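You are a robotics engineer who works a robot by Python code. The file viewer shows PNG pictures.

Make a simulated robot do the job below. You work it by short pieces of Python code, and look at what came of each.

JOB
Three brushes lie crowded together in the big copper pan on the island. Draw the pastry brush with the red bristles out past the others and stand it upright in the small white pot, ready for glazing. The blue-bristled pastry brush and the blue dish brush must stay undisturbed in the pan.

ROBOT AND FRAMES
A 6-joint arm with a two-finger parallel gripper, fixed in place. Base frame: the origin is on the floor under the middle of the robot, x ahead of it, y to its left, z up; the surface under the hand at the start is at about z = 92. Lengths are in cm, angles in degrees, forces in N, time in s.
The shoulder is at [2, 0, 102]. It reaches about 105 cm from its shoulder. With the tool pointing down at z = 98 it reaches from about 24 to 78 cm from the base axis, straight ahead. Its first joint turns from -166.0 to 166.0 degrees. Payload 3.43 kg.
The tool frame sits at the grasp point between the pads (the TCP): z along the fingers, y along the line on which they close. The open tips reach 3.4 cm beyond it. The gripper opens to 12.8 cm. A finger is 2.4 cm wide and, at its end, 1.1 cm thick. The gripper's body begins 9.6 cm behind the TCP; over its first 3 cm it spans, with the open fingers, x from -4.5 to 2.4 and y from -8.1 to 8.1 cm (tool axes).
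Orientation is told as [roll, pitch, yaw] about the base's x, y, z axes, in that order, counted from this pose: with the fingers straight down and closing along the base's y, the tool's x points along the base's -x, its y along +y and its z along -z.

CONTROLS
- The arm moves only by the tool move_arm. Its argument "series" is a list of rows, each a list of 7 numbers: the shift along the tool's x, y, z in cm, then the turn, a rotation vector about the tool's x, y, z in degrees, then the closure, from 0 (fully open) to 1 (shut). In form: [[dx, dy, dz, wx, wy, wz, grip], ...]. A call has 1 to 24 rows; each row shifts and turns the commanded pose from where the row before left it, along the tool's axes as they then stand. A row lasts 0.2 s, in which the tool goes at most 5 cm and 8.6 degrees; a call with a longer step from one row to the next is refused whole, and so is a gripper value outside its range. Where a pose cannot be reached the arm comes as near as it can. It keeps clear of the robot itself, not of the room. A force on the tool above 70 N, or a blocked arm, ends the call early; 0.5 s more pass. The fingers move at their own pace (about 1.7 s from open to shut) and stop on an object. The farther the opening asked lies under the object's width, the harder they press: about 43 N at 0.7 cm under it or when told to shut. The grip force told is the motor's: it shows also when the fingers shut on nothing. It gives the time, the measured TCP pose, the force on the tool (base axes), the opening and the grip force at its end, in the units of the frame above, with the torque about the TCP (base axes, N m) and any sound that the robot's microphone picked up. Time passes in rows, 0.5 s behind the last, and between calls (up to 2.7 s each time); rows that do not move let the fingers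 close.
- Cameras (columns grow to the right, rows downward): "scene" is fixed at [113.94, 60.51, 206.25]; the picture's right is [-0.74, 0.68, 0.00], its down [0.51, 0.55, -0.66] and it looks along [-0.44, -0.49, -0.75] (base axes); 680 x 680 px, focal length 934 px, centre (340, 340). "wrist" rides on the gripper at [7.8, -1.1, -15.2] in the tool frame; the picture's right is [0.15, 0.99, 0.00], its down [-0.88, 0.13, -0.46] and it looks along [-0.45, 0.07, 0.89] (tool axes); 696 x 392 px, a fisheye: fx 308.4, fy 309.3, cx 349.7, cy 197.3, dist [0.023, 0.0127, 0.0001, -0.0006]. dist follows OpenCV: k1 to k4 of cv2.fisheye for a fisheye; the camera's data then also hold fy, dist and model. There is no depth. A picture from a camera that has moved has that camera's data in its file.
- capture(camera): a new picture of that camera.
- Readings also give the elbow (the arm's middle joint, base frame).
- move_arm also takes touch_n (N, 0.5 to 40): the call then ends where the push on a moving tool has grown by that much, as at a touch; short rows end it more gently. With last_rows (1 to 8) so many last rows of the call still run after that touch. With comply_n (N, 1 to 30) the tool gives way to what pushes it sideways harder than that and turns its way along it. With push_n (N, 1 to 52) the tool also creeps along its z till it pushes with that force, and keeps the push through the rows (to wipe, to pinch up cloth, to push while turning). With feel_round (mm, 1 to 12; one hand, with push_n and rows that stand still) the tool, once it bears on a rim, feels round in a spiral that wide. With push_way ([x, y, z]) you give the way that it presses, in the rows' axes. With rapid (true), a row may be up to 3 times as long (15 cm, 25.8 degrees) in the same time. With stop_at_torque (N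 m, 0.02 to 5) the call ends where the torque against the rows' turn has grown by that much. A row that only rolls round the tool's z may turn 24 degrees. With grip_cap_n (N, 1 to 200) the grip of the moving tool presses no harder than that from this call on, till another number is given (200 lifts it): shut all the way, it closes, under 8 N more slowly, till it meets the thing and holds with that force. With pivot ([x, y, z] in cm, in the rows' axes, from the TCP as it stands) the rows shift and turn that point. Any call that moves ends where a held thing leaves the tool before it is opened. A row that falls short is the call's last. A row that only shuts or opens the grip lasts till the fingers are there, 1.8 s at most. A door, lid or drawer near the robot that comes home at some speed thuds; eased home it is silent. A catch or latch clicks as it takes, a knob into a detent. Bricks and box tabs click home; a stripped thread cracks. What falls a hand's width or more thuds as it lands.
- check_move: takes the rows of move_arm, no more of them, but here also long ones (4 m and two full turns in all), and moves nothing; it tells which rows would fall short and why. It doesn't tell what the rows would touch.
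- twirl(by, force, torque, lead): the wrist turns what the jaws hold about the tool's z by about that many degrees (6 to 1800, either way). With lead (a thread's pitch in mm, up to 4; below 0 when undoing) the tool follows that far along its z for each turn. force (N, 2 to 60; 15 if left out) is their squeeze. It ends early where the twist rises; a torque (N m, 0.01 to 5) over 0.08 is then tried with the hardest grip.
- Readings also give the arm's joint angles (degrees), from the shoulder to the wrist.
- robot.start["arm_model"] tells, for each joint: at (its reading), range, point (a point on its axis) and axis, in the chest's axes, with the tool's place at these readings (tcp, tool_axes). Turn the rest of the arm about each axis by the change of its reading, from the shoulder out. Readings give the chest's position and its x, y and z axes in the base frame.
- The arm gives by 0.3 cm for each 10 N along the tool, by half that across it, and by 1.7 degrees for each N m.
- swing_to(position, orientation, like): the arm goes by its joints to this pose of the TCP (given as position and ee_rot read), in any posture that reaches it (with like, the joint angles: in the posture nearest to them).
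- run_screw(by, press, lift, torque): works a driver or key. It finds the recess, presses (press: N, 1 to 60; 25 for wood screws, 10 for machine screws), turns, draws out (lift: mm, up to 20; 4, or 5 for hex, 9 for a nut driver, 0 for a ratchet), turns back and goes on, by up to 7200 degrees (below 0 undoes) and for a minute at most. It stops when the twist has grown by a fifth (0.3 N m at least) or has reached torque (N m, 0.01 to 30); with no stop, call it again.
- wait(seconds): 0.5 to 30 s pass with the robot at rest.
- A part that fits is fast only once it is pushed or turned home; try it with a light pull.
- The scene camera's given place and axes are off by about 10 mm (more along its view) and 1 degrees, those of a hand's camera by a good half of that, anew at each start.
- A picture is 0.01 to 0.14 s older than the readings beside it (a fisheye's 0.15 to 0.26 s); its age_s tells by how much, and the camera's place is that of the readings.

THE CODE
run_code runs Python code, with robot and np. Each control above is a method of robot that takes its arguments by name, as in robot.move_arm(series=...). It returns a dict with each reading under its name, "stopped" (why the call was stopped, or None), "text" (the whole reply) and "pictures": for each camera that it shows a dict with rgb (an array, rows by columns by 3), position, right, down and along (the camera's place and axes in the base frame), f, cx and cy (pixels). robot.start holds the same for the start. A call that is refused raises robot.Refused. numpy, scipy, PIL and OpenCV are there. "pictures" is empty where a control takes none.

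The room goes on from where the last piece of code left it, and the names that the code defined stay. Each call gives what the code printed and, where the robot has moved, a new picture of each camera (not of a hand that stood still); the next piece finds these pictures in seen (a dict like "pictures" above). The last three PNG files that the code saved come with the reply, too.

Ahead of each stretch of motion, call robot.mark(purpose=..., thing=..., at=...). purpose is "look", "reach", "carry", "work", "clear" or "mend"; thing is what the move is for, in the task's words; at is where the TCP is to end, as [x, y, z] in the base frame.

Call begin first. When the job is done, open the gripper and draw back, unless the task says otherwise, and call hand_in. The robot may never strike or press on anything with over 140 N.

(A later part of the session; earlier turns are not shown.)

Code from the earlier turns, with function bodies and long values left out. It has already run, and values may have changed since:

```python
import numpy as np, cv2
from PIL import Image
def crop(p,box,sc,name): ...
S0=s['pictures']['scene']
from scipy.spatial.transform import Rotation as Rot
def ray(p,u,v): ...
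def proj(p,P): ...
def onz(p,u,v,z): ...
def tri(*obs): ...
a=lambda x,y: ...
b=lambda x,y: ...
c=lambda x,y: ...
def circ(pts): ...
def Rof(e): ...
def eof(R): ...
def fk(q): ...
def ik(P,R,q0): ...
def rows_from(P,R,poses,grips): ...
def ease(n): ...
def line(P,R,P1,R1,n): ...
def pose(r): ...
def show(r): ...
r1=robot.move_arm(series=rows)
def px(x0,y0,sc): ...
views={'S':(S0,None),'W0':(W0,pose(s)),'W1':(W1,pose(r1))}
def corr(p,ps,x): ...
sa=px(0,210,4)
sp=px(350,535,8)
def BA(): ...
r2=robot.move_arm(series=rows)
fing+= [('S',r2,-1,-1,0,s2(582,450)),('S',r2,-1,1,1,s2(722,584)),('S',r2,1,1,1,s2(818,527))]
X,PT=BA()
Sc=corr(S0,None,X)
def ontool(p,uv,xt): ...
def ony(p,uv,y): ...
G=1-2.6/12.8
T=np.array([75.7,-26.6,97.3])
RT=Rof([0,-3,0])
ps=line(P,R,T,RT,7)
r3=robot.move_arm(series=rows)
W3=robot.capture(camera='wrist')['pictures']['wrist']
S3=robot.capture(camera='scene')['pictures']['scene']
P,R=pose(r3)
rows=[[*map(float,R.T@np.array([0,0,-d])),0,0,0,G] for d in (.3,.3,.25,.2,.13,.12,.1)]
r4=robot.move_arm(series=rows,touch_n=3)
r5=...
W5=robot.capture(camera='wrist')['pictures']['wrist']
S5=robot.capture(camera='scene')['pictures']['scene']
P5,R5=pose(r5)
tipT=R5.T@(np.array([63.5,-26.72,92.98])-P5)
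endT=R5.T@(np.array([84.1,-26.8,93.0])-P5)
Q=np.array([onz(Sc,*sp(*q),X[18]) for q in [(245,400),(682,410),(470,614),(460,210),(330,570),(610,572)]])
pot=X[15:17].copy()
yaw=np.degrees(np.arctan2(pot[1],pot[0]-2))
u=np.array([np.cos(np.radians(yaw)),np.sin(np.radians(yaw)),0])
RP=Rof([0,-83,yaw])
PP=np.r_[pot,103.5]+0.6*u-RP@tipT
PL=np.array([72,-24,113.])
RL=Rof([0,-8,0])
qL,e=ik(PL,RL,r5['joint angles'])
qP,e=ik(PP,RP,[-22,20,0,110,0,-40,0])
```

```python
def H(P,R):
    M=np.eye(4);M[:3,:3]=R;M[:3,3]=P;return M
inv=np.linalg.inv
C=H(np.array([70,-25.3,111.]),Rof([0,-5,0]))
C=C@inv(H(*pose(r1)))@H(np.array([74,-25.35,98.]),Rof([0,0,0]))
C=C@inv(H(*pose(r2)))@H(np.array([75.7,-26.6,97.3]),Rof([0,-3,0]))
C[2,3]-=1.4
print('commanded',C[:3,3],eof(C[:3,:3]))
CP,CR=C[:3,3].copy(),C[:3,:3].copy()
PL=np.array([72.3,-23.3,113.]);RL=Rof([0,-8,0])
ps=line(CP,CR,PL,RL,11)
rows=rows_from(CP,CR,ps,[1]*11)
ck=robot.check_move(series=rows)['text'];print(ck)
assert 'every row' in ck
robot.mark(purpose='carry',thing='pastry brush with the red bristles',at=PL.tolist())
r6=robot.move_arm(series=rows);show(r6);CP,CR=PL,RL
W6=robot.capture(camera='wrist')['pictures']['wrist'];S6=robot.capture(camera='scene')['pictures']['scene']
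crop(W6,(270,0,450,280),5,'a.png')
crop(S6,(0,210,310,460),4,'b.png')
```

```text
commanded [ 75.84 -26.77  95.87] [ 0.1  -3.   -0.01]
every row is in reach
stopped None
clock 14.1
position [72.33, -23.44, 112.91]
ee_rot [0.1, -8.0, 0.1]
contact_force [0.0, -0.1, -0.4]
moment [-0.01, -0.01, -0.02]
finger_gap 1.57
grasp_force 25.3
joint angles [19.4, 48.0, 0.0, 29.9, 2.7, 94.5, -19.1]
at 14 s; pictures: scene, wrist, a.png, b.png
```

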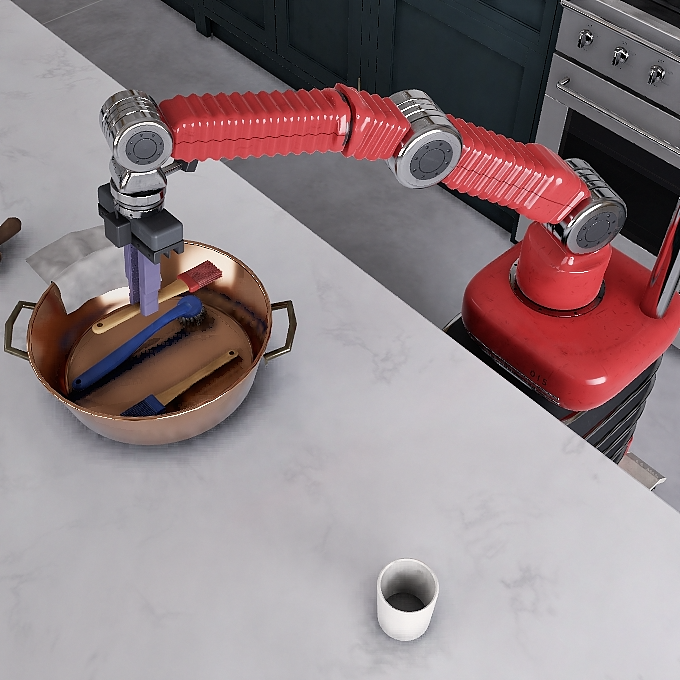

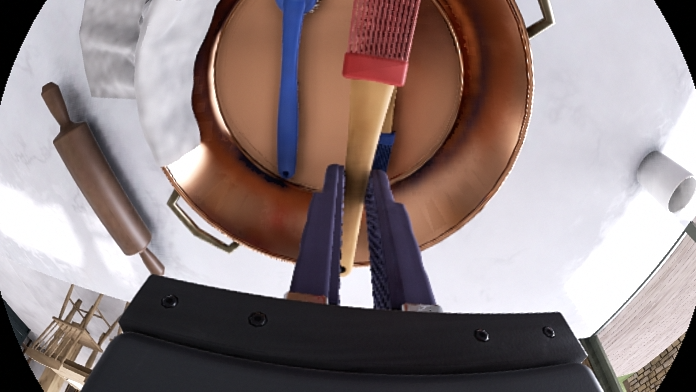

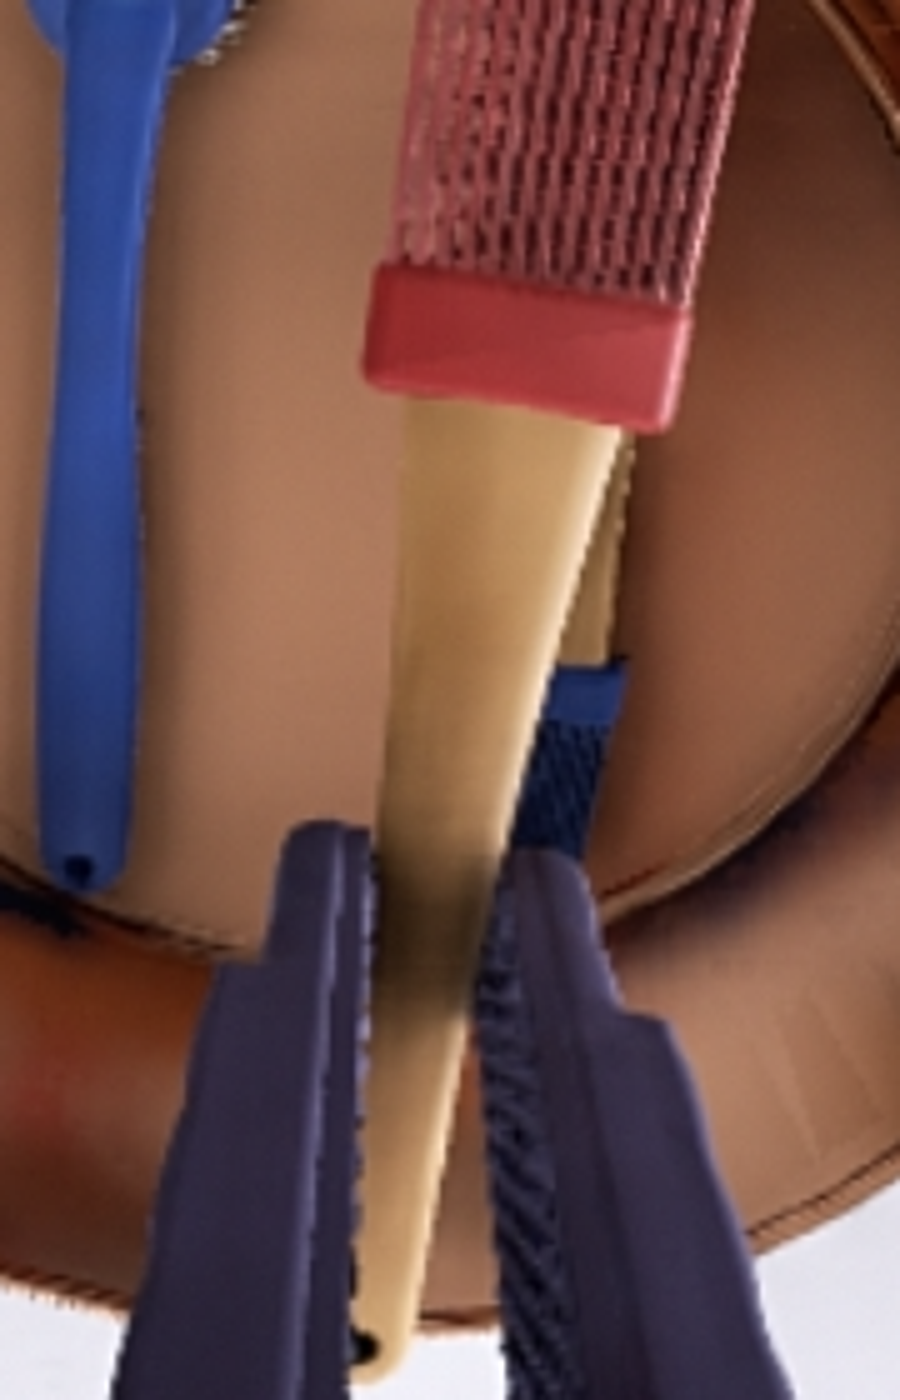

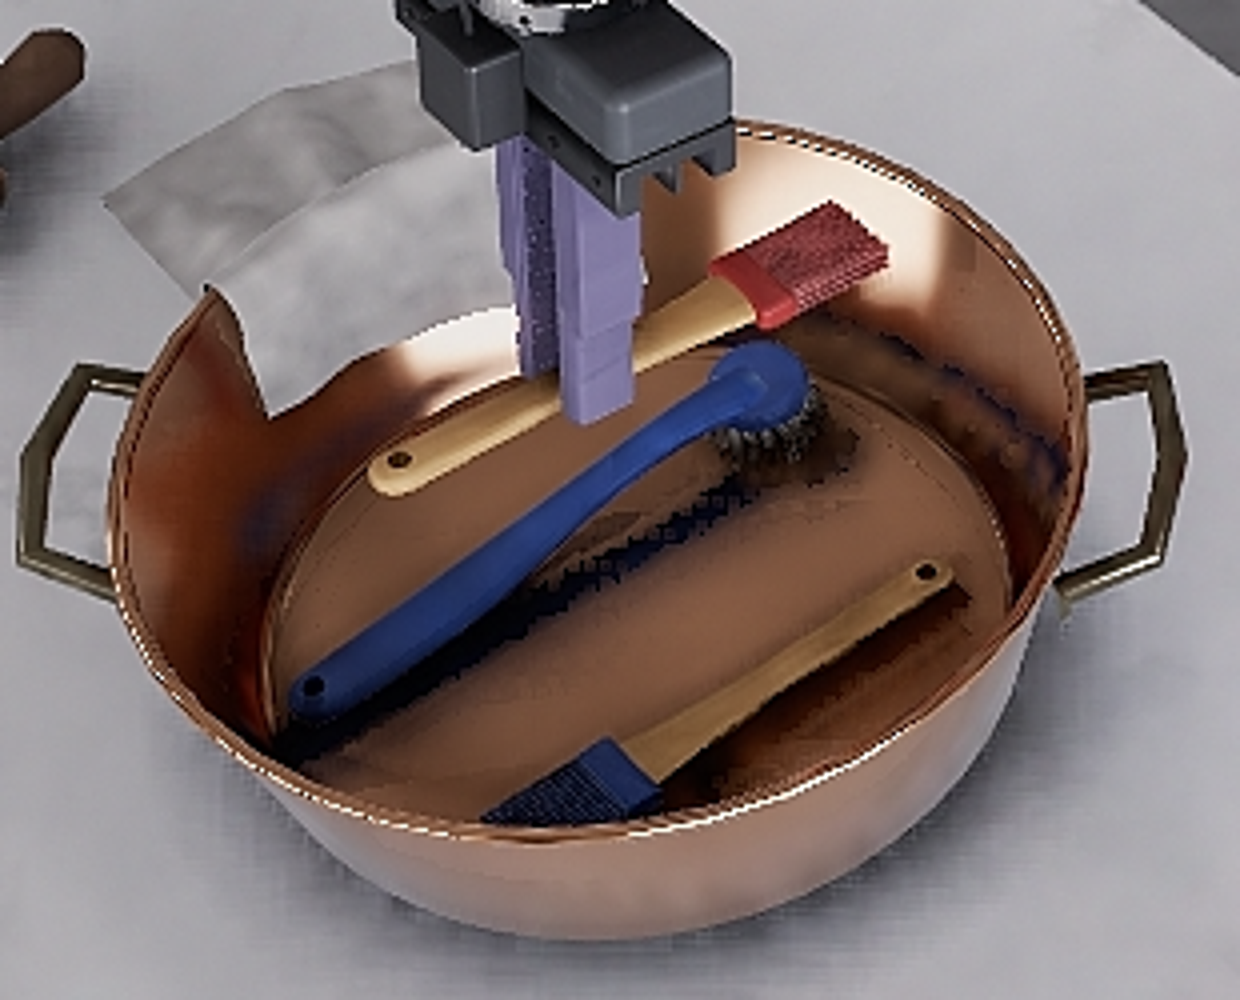

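```python
def az(p): return np.degrees(np.arctan2(p[1],p[0]-2.01))
tip0=CP+CR@tipT; tip1=np.r_[pot,103.3]+1.0*u
Rb0=Rof([0,-8,az(CP)]);res=Rot.from_matrix(Rb0.T@CR).as_rotvec()
def carry(t):
    tp=tip0+(tip1-tip0)*t; tp[2]=tip0[2]+(tip1[2]-tip0[2])*t**3
    w=np.clip(t/0.75,0,1);w=1-(1-w)**1.5
    p=tp.copy()
    for i in range(20):
        r=Rof([0,-8+(-83+8)*t,az(p)])@Rot.from_rotvec(res*(1-w)).as_matrix();p=tp-r@tipT
    return p,r
ps=[carry(t) for t in ease(21)]
q=r6['joint angles']
for p,r in ps:
    q,e=ik(p,r,q);tp=p+r@tipT
    print(p,'tip',tp,np.hypot(tp[0]-71.1,tp[1]+26).round(1),q.round(1),round(e,2))
rows=rows_from(CP,CR,ps,[1]*len(ps));A=np.array(rows)
print(np.linalg.norm(A[:,:3],axis=1).max(),np.linalg.norm(A[:,3:6],axis=1).max())
print(robot.check_move(series=rows)['text'])
P,R=pose(r6)
print(proj(Sc,P+R@tipT),sa(860,232),proj(Sc,P+R@endT),sa(376,484))
print('cam px',proj(Sc,P+R@np.array([8.4,-1.5,-15.1])))
crop(S6,(130,130,220,210),10,'a.png')
```

```text
[ 72.35 -22.93 113.1 ] tip [ 60.33 -22.77 108.97] 11.2 [ 18.9  46.9   0.   32.2   2.6  92.9 -18.7] 0.0
[ 72.49 -21.89 113.38] tip [ 60.57 -21.78 108.97] 11.3 [ 18.1  44.2   0.   36.7   2.5  89.6 -18.1] 0.0
[ 72.69 -20.22 113.83] tip [ 60.95 -20.21 108.97] 11.7 [ 16.8  40.6   0.   42.5   2.4  85.  -17.2] 0.0
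[ 72.94 -18.01 114.42] tip [ 61.45 -18.13 108.96] 12.5 [ 15.   36.7   0.   48.8   2.3  79.6 -16. ] 0.0
[ 73.18 -15.33 115.11] tip [ 62.06 -15.6  108.95] 13.8 [ 12.9  32.7   0.   55.2   2.2  73.7 -14.5] 0.0
[ 73.41 -12.26 115.86] tip [ 62.76 -12.71 108.92] 15.7 [ 10.4  28.6   0.   61.5   2.   67.3 -12.8] 0.0
[ 73.58  -8.88 116.64] tip [ 63.54  -9.5  108.87] 18.1 [  7.6  24.8   0.   67.5   1.8  60.5 -11. ] 0.0
[ 73.69  -5.28 117.38] tip [ 64.37  -6.06 108.77] 21.0 [ 4.7 21.2  0.  73.2  1.7 53.3 -9.1] 0.0
[ 73.73  -1.55 118.05] tip [ 65.24  -2.45 108.62] 24.3 [ 1.6 18.   0.  78.7  1.5 45.9 -7.3] 0.0
[ 73.69   2.22 118.59] tip [ 66.14   1.27 108.4 ] 27.7 [-1.5 15.3  0.  83.8  1.3 38.2 -5.5] 0.0
[ 73.6    5.97 118.95] tip [ 67.05   5.01 108.1 ] 31.3 [-4.6 13.2  0.  88.4  1.1 30.2 -3.8] 0.0
[ 73.46   9.61 119.13] tip [ 67.95   8.73 107.7 ] 34.9 [-7.6 11.7  0.  92.7  0.8 22.1 -2.3] 0.0
[ 73.29  13.1  119.1 ] tip [ 68.82  12.34 107.22] 38.4 [-10.4  11.    0.   96.4   0.5  14.   -1.1] 0.0
[ 73.1   16.39 118.89] tip [ 69.65  15.78 106.66] 41.8 [-13.   10.9   0.   99.6   0.1   6.   -0.1] 0.0
[ 72.9   19.47 118.51] tip [ 70.43  18.99 106.05] 45.0 [-15.4  11.4   0.  102.2  -0.   -1.7   0. ] 0.0
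[ 72.71  22.19 118.01] tip [ 71.13  21.88 105.4 ] 47.9 [-17.4  12.4   0.  104.2  -0.   -8.8   0. ] 0.0
[ 72.56  24.5  117.46] tip [ 71.74  24.41 104.77] 50.4 [-19.1  13.8   0.  105.6  -0.  -15.2  -0. ] 0.0
[ 72.45  26.37 116.9 ] tip [ 72.24  26.49 104.19] 52.5 [-20.5  15.2   0.  106.5  -0.  -20.5  -0. ] 0.0
[ 72.36  27.76 116.43] tip [ 72.62  28.06 103.72] 54.1 [-21.5  16.4   0.  107.    0.  -24.5  -0. ] 0.0
[ 72.32  28.63 116.11] tip [ 72.86  29.05 103.41] 55.1 [-22.2  17.3   0.  107.2   0.  -27.   -0. ] 0.0
[ 72.3   28.93 115.99] tip [ 72.95  29.4  103.3 ] 55.4 [-22.4  17.6   0.  107.3   0.  -27.9  -0. ] 0.0
3.8140983817229315 5.722013990893492
every row is in reach
[215.31 268.34] [214.5 267.5] [ 94.57 329.11] [ 93.5 330.5]
cam px [185.95 172.98]
at 14 s; pictures: scene, wrist, a.png
```

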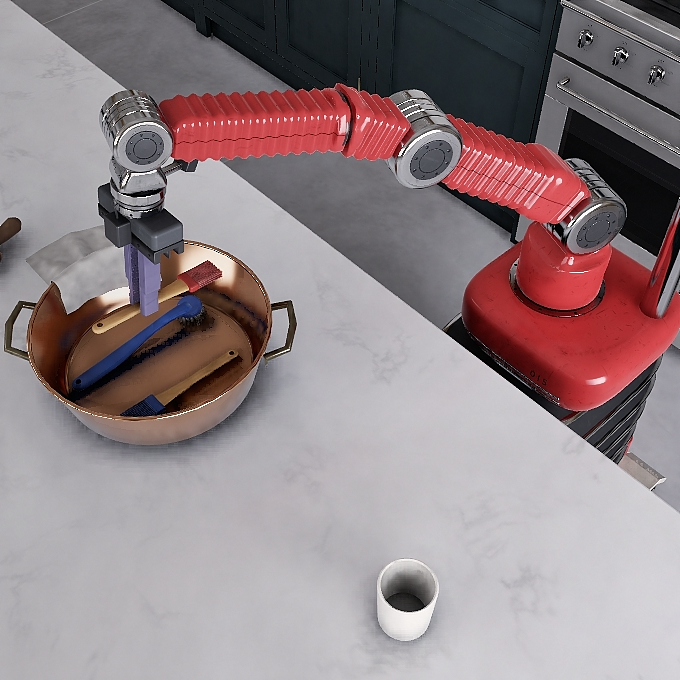

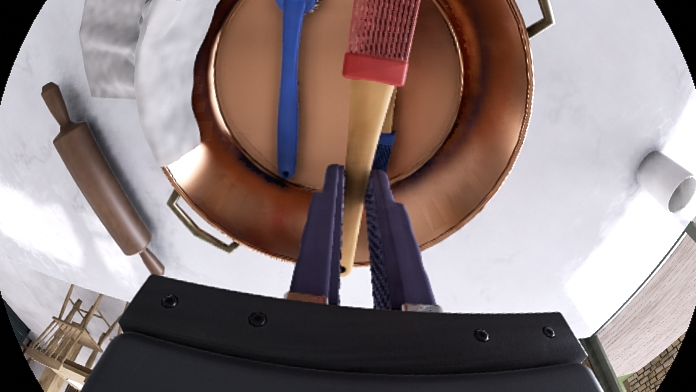

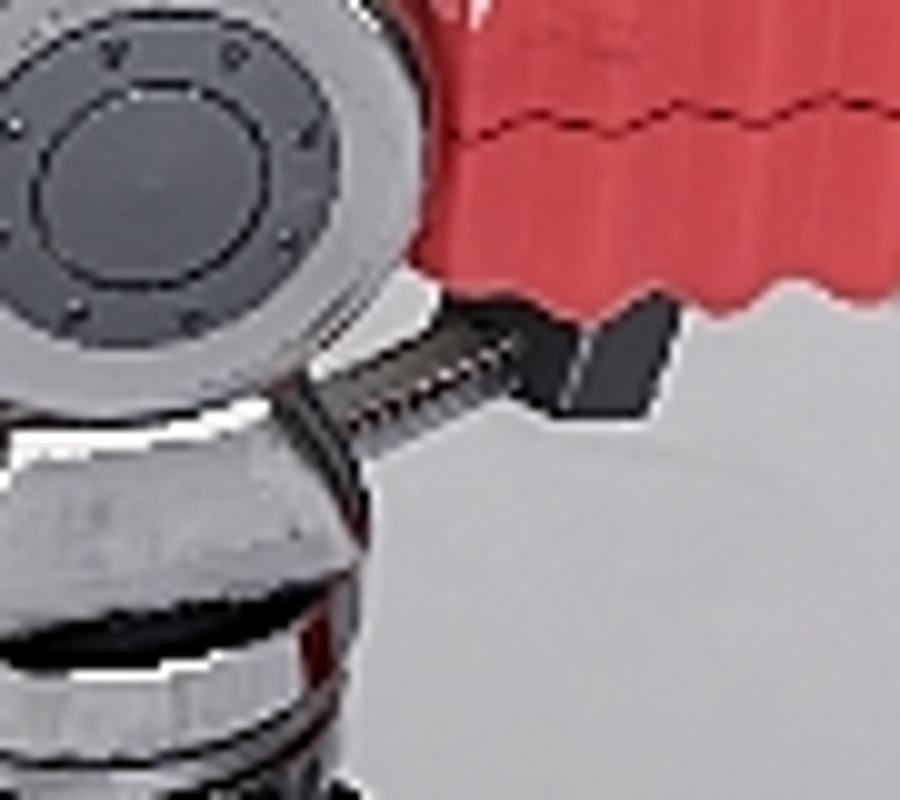

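```python
robot.mark(purpose='carry',thing='pastry brush with the red bristles',at=ps[-1][0].tolist())
r7=robot.move_arm(series=rows);show(r7);CP,CR=ps[-1]
W7=robot.capture(camera='wrist')['pictures']['wrist'];S7=robot.capture(camera='scene')['pictures']['scene']
crop(W7,(270,0,450,280),4,'a.png')
crop(S7,(330,440,490,660),6,'b.png')
crop(S7,(350,535,470,665),8,'c.png')
```

```text
stopped None
clock 18.5
position [72.36, 28.84, 116.06]
ee_rot [-0.7, -83.0, 23.4]
contact_force [0.7, -0.3, -0.7]
moment [0.02, 0.02, -0.01]
finger_gap 1.57
grasp_force 25.2
joint angles [-22.3, 17.4, 0.0, 107.3, -0.3, -27.9, 0.2]
at 19 s; pictures: scene, wrist, a.png, b.png, c.png
```

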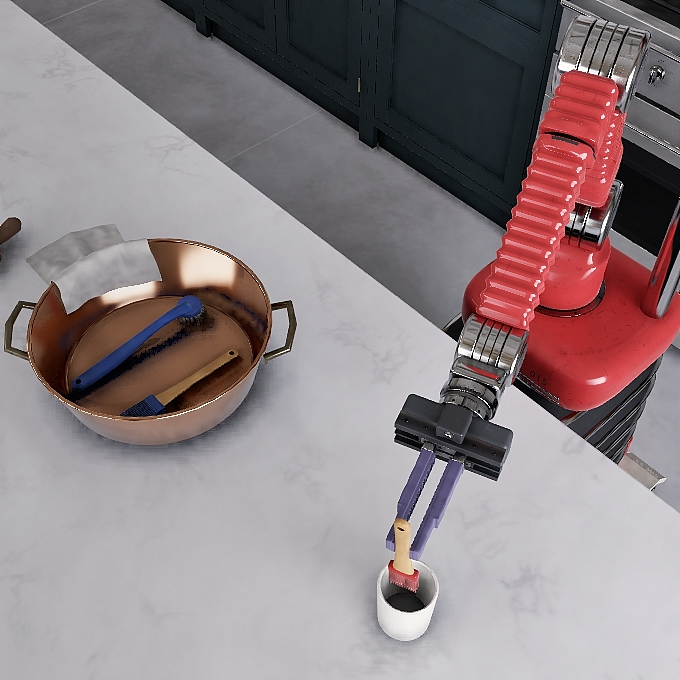

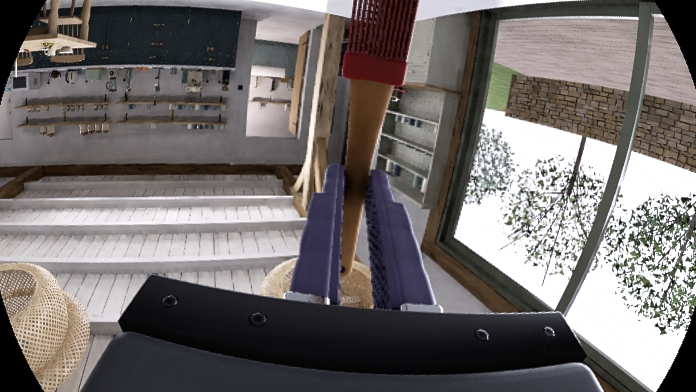

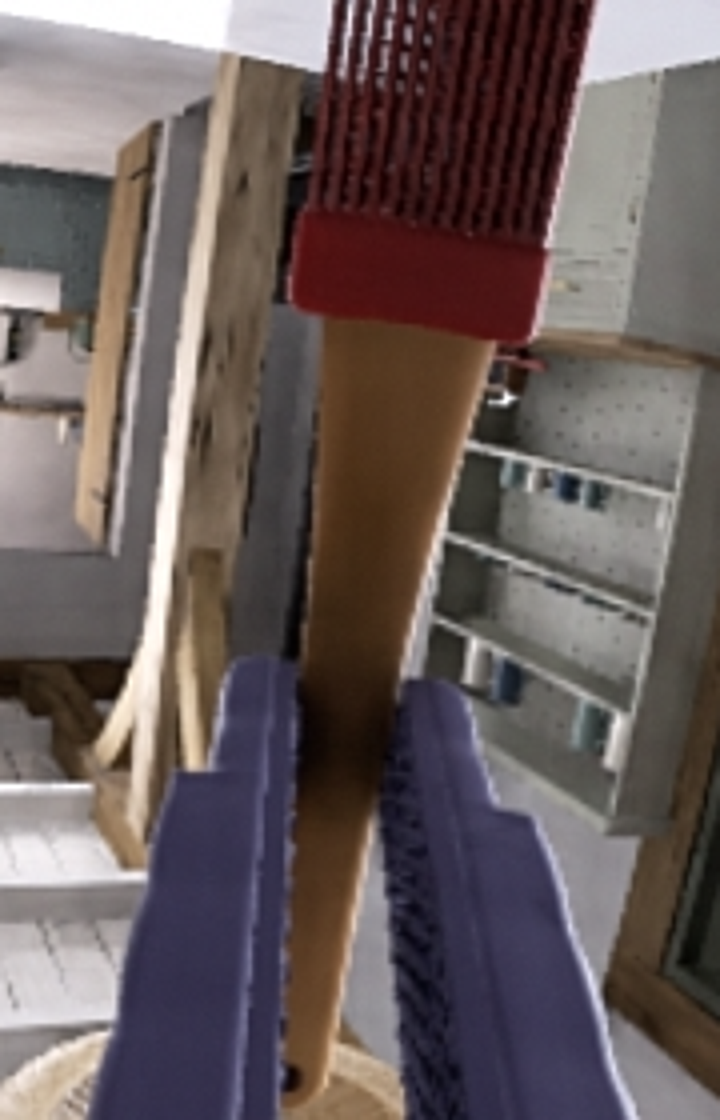

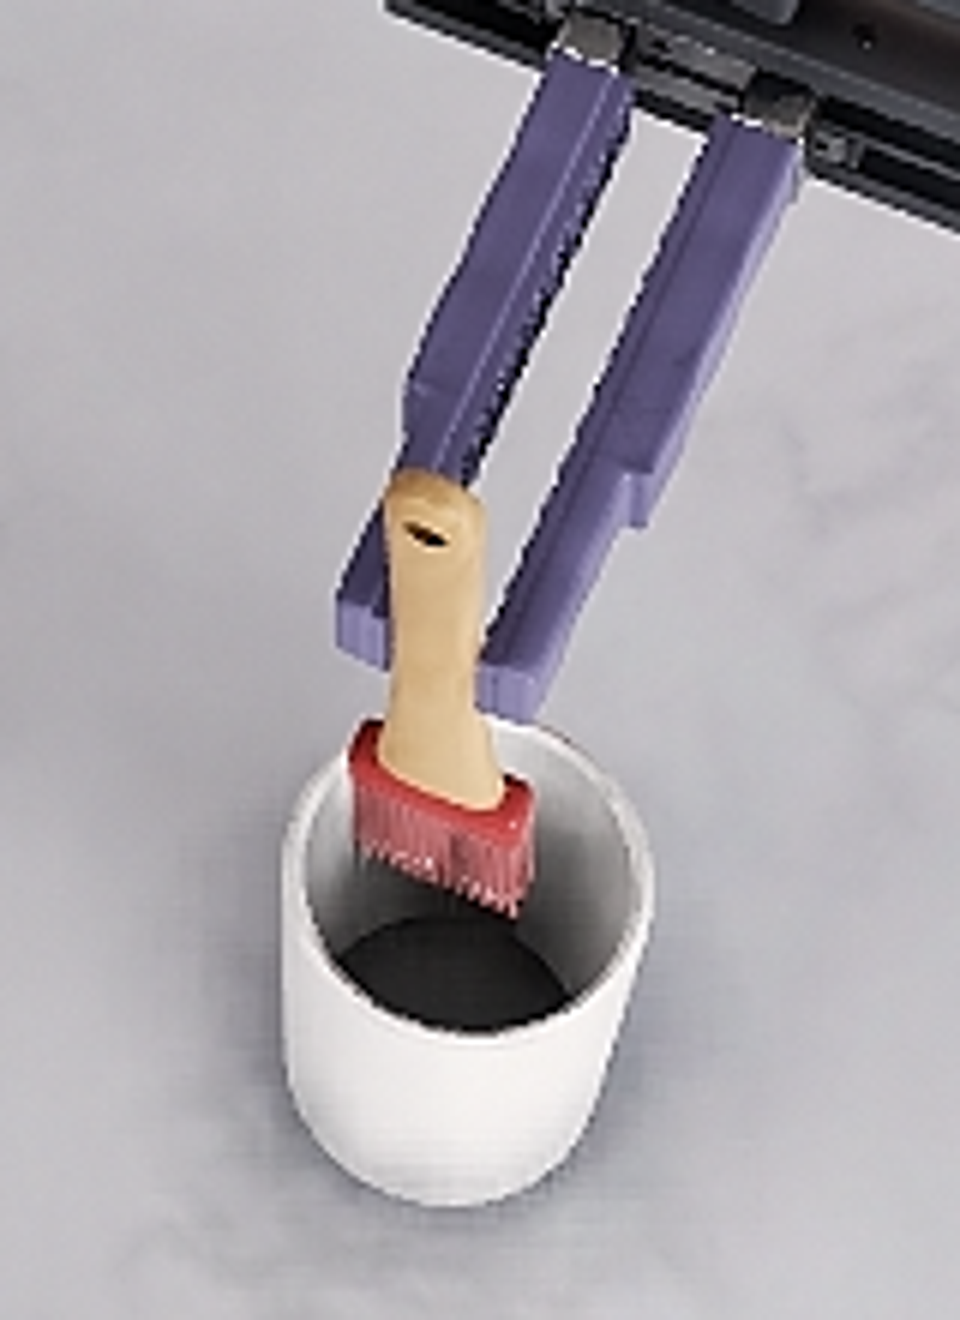

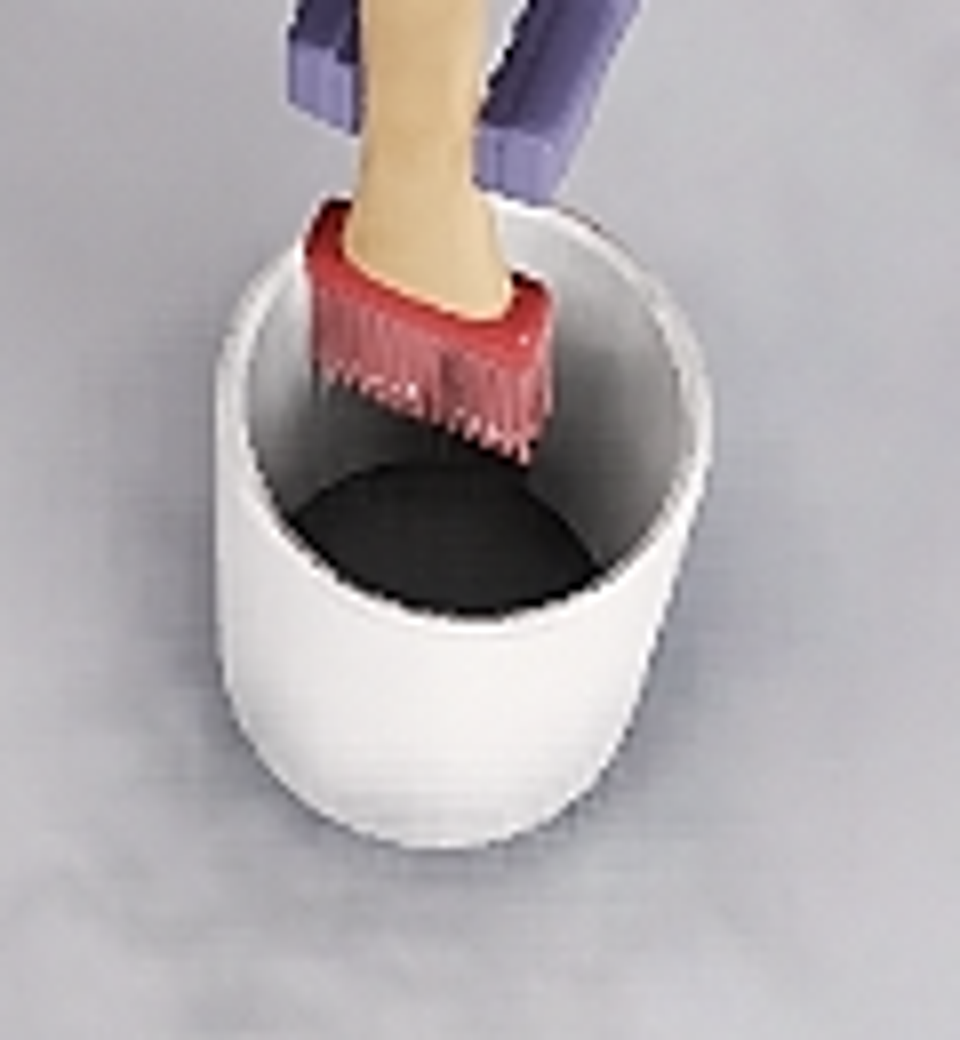

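```python
P,R=pose(r7)
s7=px(330,440,6)
for sx,sy,q in [(-1,-1,(287,38)),(1,-1,(287,100)),(-1,1,(558,150)),(1,1,(545,208))]:
    print(proj(Sc,P+R@np.array([sx*1.13,sy*(1.57/2+1.06),3.4])),sp(*q))
    fing.append(('S',r7,sx,sy,1,sp(*q)))
views['W6']=(W6,pose(r6))
for sy,q in [(-1,(313,395)),(1,(530,467))]: print('tip',proj(Sc,P+R@(tipT+np.array([0,sy*1.72,.5]))),sp(*q))
X,PT=BA()
Sc=corr(S0,None,X)
pot=X[15:17].copy();v=np.array([-u[1],u[0],0])
d=P+R@tipT-np.r_[pot,0];print('tip rel pot',d@u,d@v,d[2]); ax=R@(endT-tipT);ax/=np.linalg.norm(ax);print('lean',np.degrees(np.arcsin([ax@u,ax@v])))
W6c=corr(W6,pose(r6),X)
im=np.array(Image.fromarray(W6['rgb']).crop((616,135,696,225)).resize((800,900),Image.BICUBIC))
th=np.linspace(0,2*np.pi,40)
for z,rad in((X[17],X[19]),(X[18],X[20])):
    for q in proj(W6c,np.c_[pot[0]+rad*np.cos(th),pot[1]+rad*np.sin(th),z+0*th]): cv2.circle(im,(int((q[0]+.5-616)*10),int((q[1]+.5-135)*10)),3,(255,0,0),-1)
Image.fromarray(im).save('a.png')
```

```text
[386.62 539.5 ] [385.38 539.25]
[386.51 547.43] [385.38 547.  ]
[418.47 552.58] [419.25 553.25]
[417.78 560.34] [417.62 560.5 ]
tip [390.3  579.98] [388.62 583.88]
tip [416.95 591.23] [415.75 592.88]
scene [ 0.34  0.01  1.03  0.91  0.15 -0.26] wrist [ 0.59 -0.4   0.13 -0.24  0.06  0.42] fing [3.4  1.12 1.13]
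pot [ 72.    29.05  92.15 100.74   3.43   3.73] [0.09 0.08 0.21 0.18 0.07 0.03] rms 0.7274368333742335 4.033631573410211
rc- [ 66.49 -26.92  93.44] [0.09 0.08 0.18]
rc+ [ 66.59 -23.49  93.54] [0.07 0.07 0.19]
rt- [ 60.91 -26.89  93.46] [0.07 0.08 0.2 ]
rt+ [ 60.86 -23.51  93.55] [0.07 0.08 0.18]
rhole [ 80.66 -25.31  93.28] [0.08 0.08 0.15]
bhole [ 61.54 -19.92  93.4 ] [0.06 0.06 0.15]
bc- [ 75.54 -21.74  93.23] [0.08 0.08 0.15]
bc+ [ 75.53 -18.25  93.43] [0.06 0.06 0.12]
dhead [ 61.34 -30.67  95.66] [0.07 0.09 0.21]
n_rc- [ 69.13 -28.35  93.44] [0.05 0.06 0.18]
n_rc+ [ 69.18 -24.86  93.64] [0.05 0.05 0.16]
n_rt- [ 63.59 -28.36  93.48] [0.06 0.06 0.22]
n_rt+ [ 63.43 -24.87  93.48] [0.06 0.05 0.19]
n_rhole [ 83.21 -26.68  93.34] [0.09 0.06 0.12]
dhole [ 82.61 -30.94  93.72] [0.09 0.06 0.13]
tip rel pot 1.0278039092900952 -0.16355255587342576 103.36867616187035
lean [ 9.64 -0.31]
at 19 s; pictures: a.png
```

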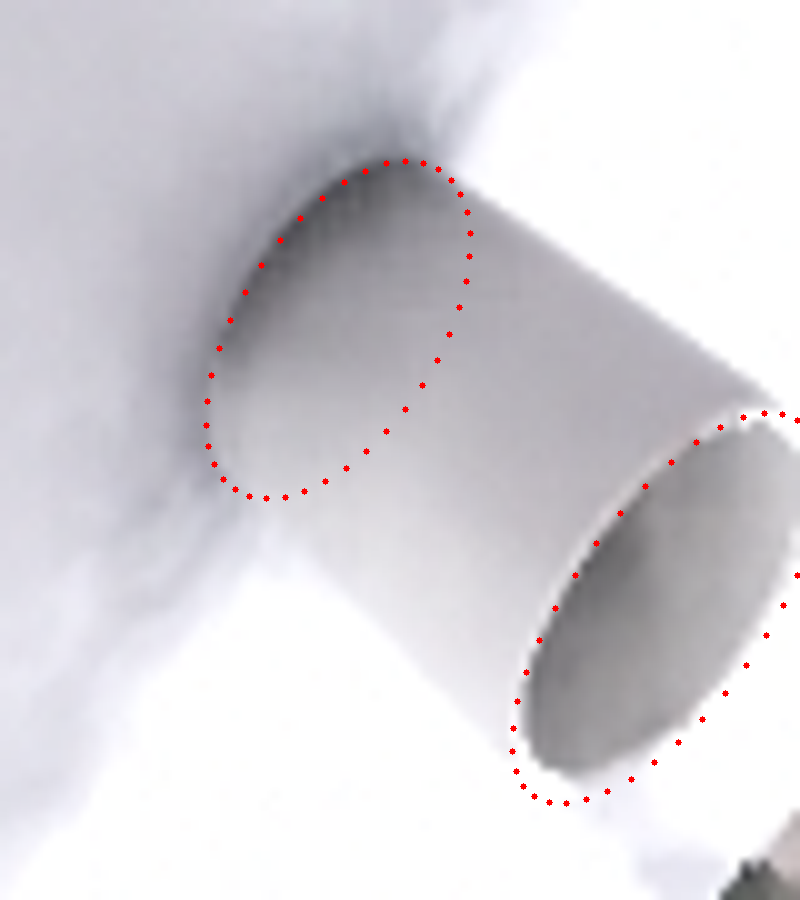

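```python
RT=Rof([0,-84.1,22.4]);T=np.r_[pot,93.6]+0.72*u-RT@tipT;print(T)
ps=line(CP,CR,T,RT,9)
rows=rows_from(CP,CR,ps,[1]*9)
ck=robot.check_move(series=rows)['text'];assert 'every row' in ck
robot.mark(purpose='carry',thing='pastry brush with the red bristles',at=(T-[0,0,1]).tolist())
r8=robot.move_arm(series=rows);show(r8);CP,CR=T,RT
P,R=pose(r8);d=P+R@tipT-np.r_[pot,0];print('tip rel pot',d@u,d@v,d[2])
W8=robot.capture(camera='wrist')['pictures']['wrist'];S8=robot.capture(camera='scene')['pictures']['scene']
crop(W8,(260,0,490,280),4,'a.png')
crop(S8,(350,535,470,665),8,'c.png')
```

```text
[ 71.79  28.77 106.27]
stopped None
clock 20.7
position [71.96, 28.73, 106.21]
ee_rot [-1.3, -84.2, 23.9]
contact_force [-0.7, 0.5, -0.8]
moment [-0.04, 0.03, 0.03]
finger_gap 1.57
grasp_force 25.1
joint angles [-22.3, 25.6, 0.0, 112.7, -0.2, -42.4, 0.0]
tip rel pot 0.8822916847665242 -0.12308215501735366 93.53753436407486
at 21 s; pictures: scene, wrist, a.png, c.png
```

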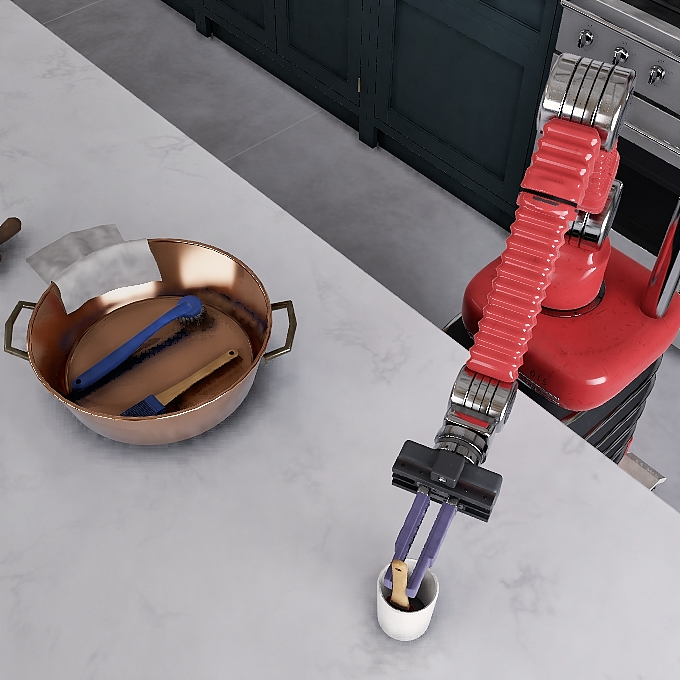

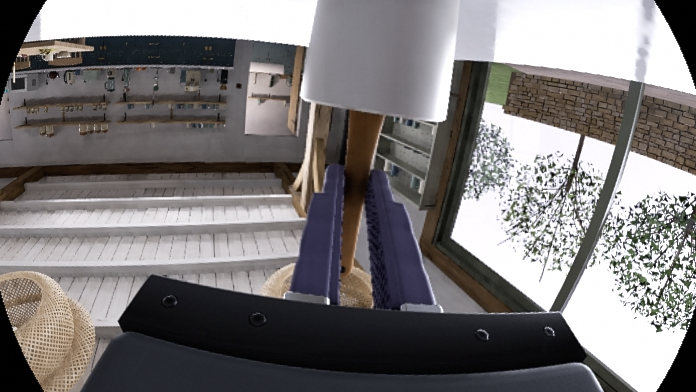

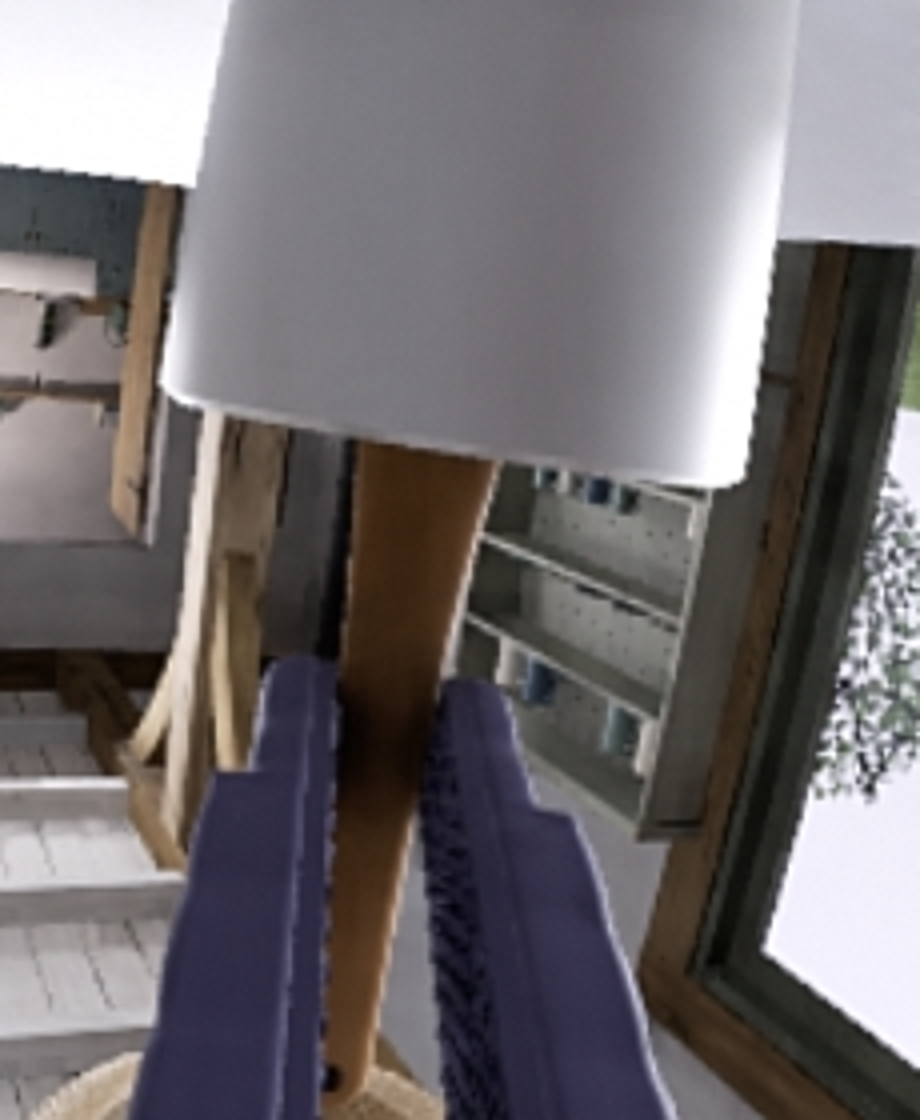

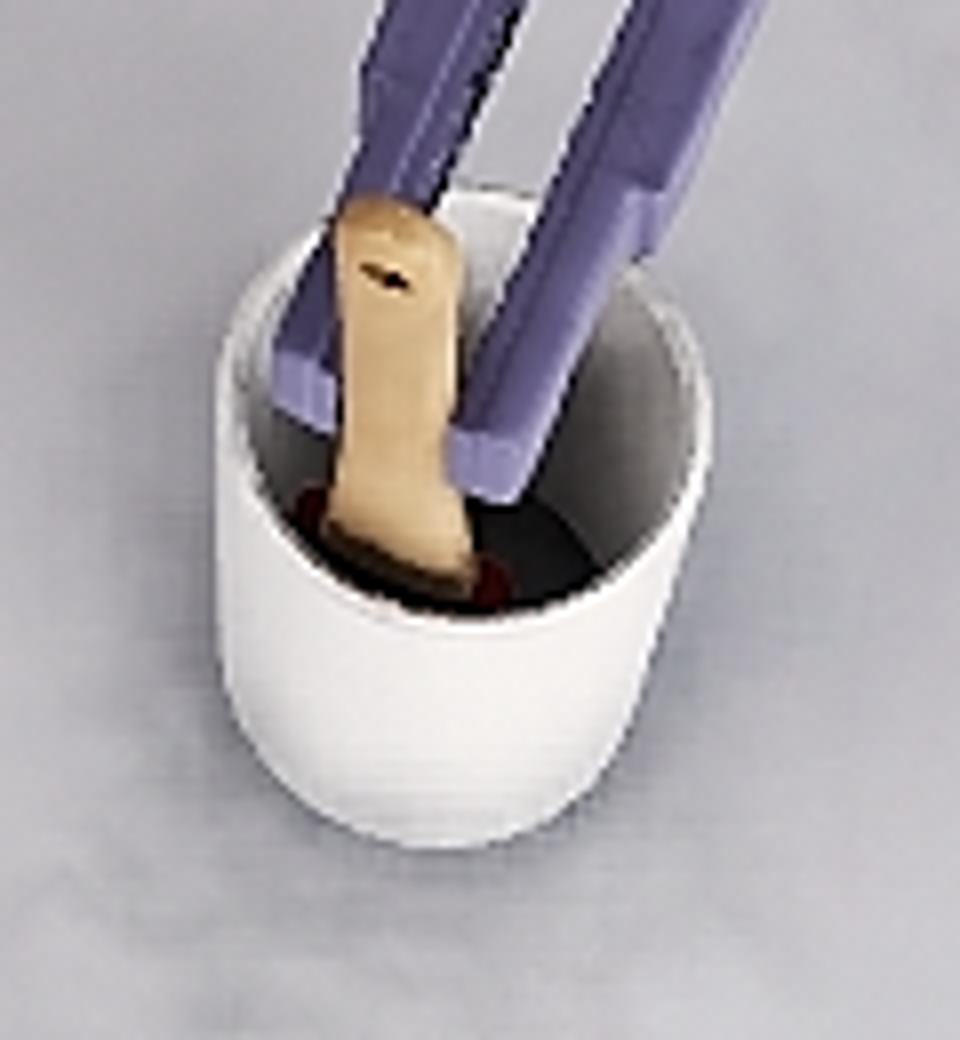

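```python
steps=[.2,.18,.15]+[.1]*9
rows=[[*map(float,CR.T@(np.array([0,0,-d])+(0.05*v if i<3 else 0))),0,0,0,1] for i,d in enumerate(steps)]
r9=robot.move_arm(series=rows,touch_n=2.5);print(r9['text'])
P,R=pose(r9);d=P+R@tipT-np.r_[pot,0];print('tip rel pot',d@u,d@v,d[2])
W9=robot.capture(camera='wrist')['pictures']['wrist'];S9=robot.capture(camera='scene')['pictures']['scene']
crop(W9,(260,0,490,280),4,'a.png')
crop(S9,(350,535,470,665),8,'c.png')
```

```text
clock: 23.1
position: [71.8, 28.9, 105.35]
ee_rot: [-0.8, -84.2, 23.4]
contact_force: [0.4, 0.8, 1.8]
moment: [0.01, 0.02, -0.01]
finger_gap: 1.57
grasp_force: 24.8
joint angles: [-22.5, 26.4, 0.0, 113.0, 0.0, -43.5, -0.1]
elbow: [21.67, 8.04, 135.95]
joints allow a turn about the tool's z of: [170.0, -170.0]
chest position: [0.04, 0.01, 101.85]
chest axes: [[1.0, 0.0, -0.0003], [0.0, 1.0, 0.0], [0.0003, 0.0, 1.0]]
stopped in row 10: the force on the tool changed by as much as was asked; the commanded pose now lies on the row's line, as far along as the tool got
tip rel pot 0.7993349227110558 0.10634260422780464 92.67765852000014
at 23 s; pictures: scene, wrist, a.png, c.png
```

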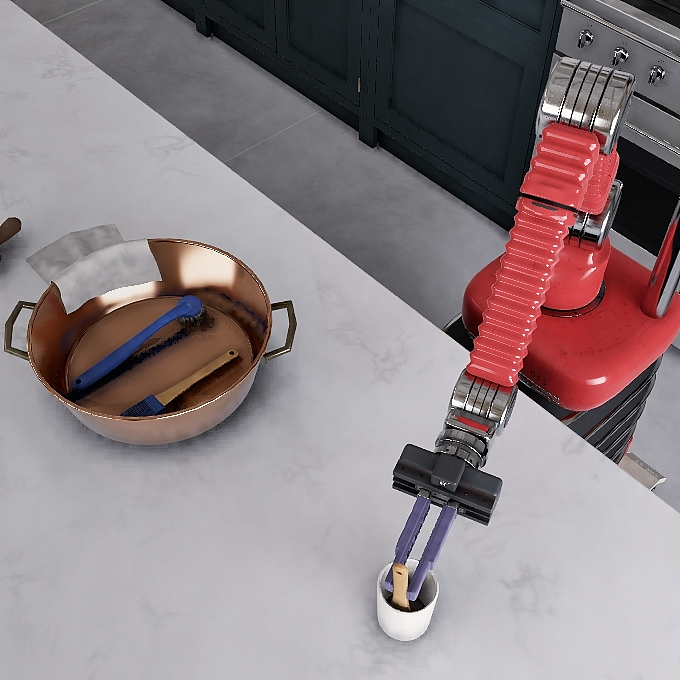

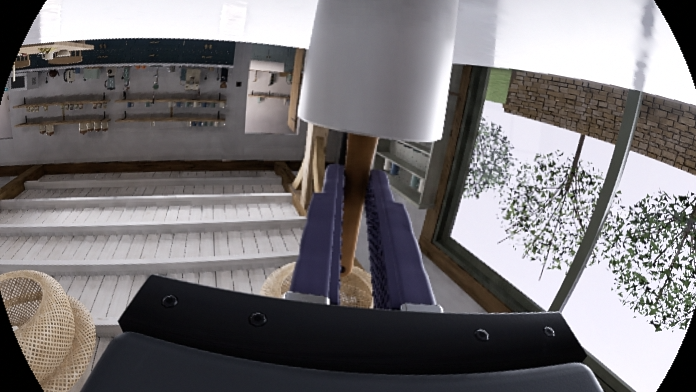

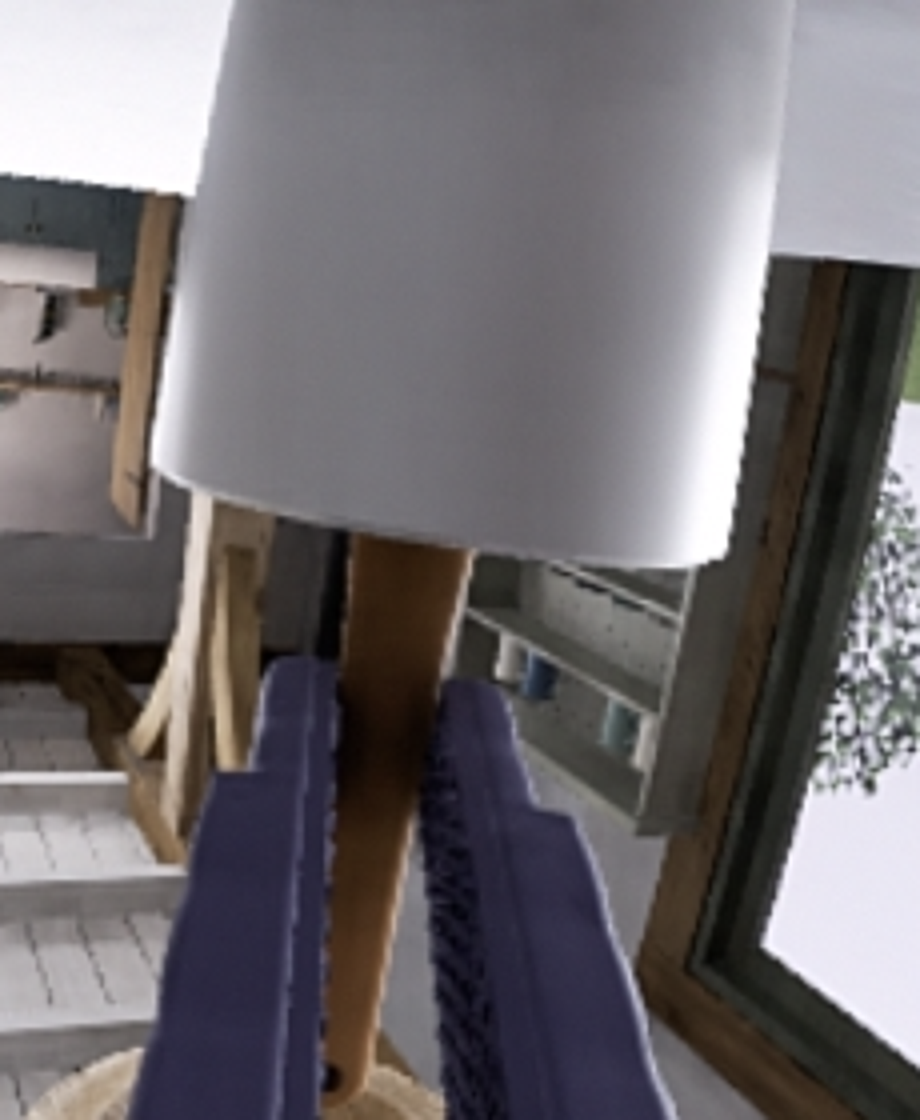

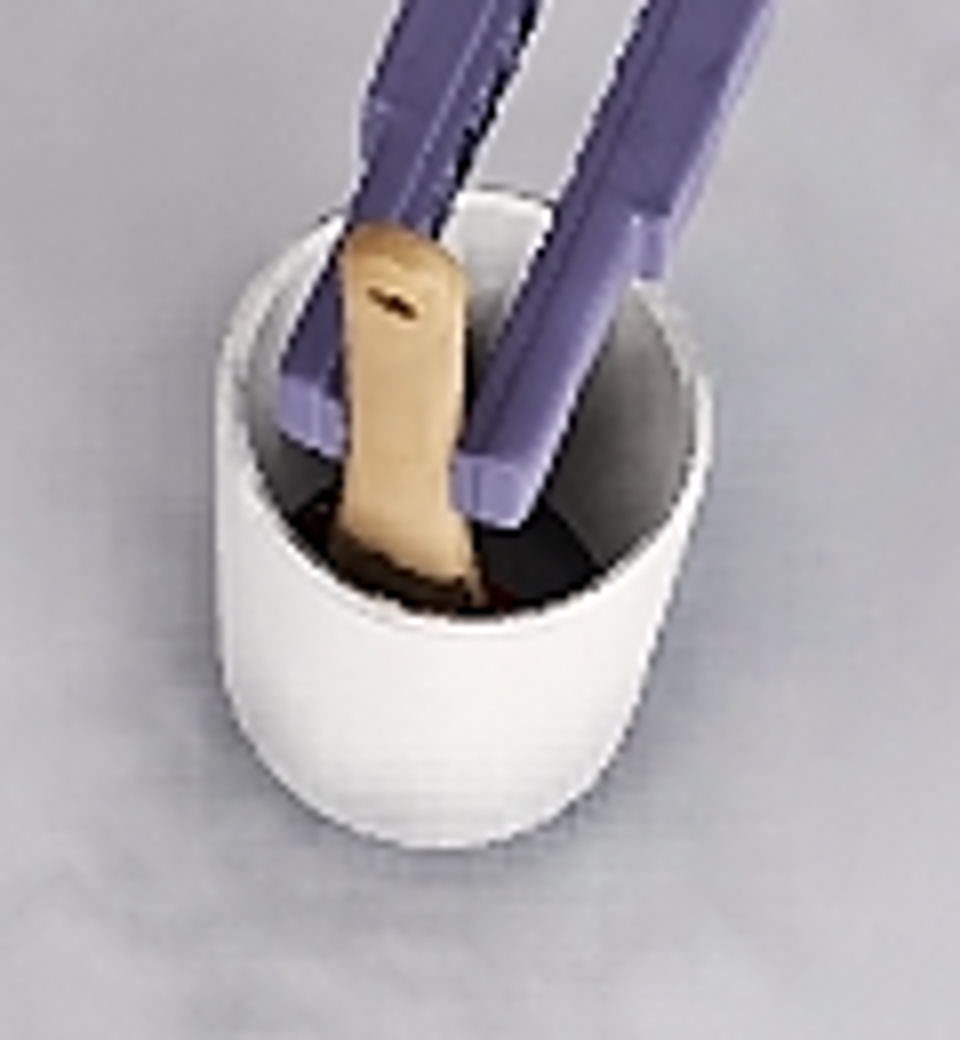

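```python
P,R=pose(r9)
T=P-13*u+np.array([0,0,9.])
robot.mark(purpose='clear',thing='pastry brush with the red bristles',at=T.tolist())
ps=[(P-13*u*t+np.array([0,0,9*t**1.6]),R) for t in ease(9)]
rows=[[0,0,0,0,0,0,1-4.5/12.8]]+rows_from(P,R,ps,[0]*9)
ck=robot.check_move(series=rows)['text'];assert 'every row' in ck
r10=robot.move_arm(series=rows);print(r10['text'])
W10=robot.capture(camera='wrist')['pictures']['wrist'];S10=robot.capture(camera='scene')['pictures']['scene']
crop(S10,(0,210,310,460),4,'a.png')
crop(S10,(350,535,470,665),8,'c.png')
```

```text
clock: 26.1
position: [59.92, 23.87, 114.36]
ee_rot: [-0.4, -84.1, 23.0]
contact_force: [-0.9, 1.2, 0.2]
moment: [0.0, 0.03, -0.02]
finger_gap: 12.79
grasp_force: 0.0
joint angles: [-22.3, 2.2, 0.0, 130.7, -0.3, -37.0, 0.1]
elbow: [7.27, 2.17, 141.65]
joints allow a turn about the tool's z of: [170.0, -170.0]
chest position: [0.04, 0.01, 101.85]
chest axes: [[1.0, 0.0, -0.0002], [0.0, 1.0, 0.0], [0.0002, 0.0, 1.0]]
at 26 s; pictures: scene, wrist, a.png, c.png
```

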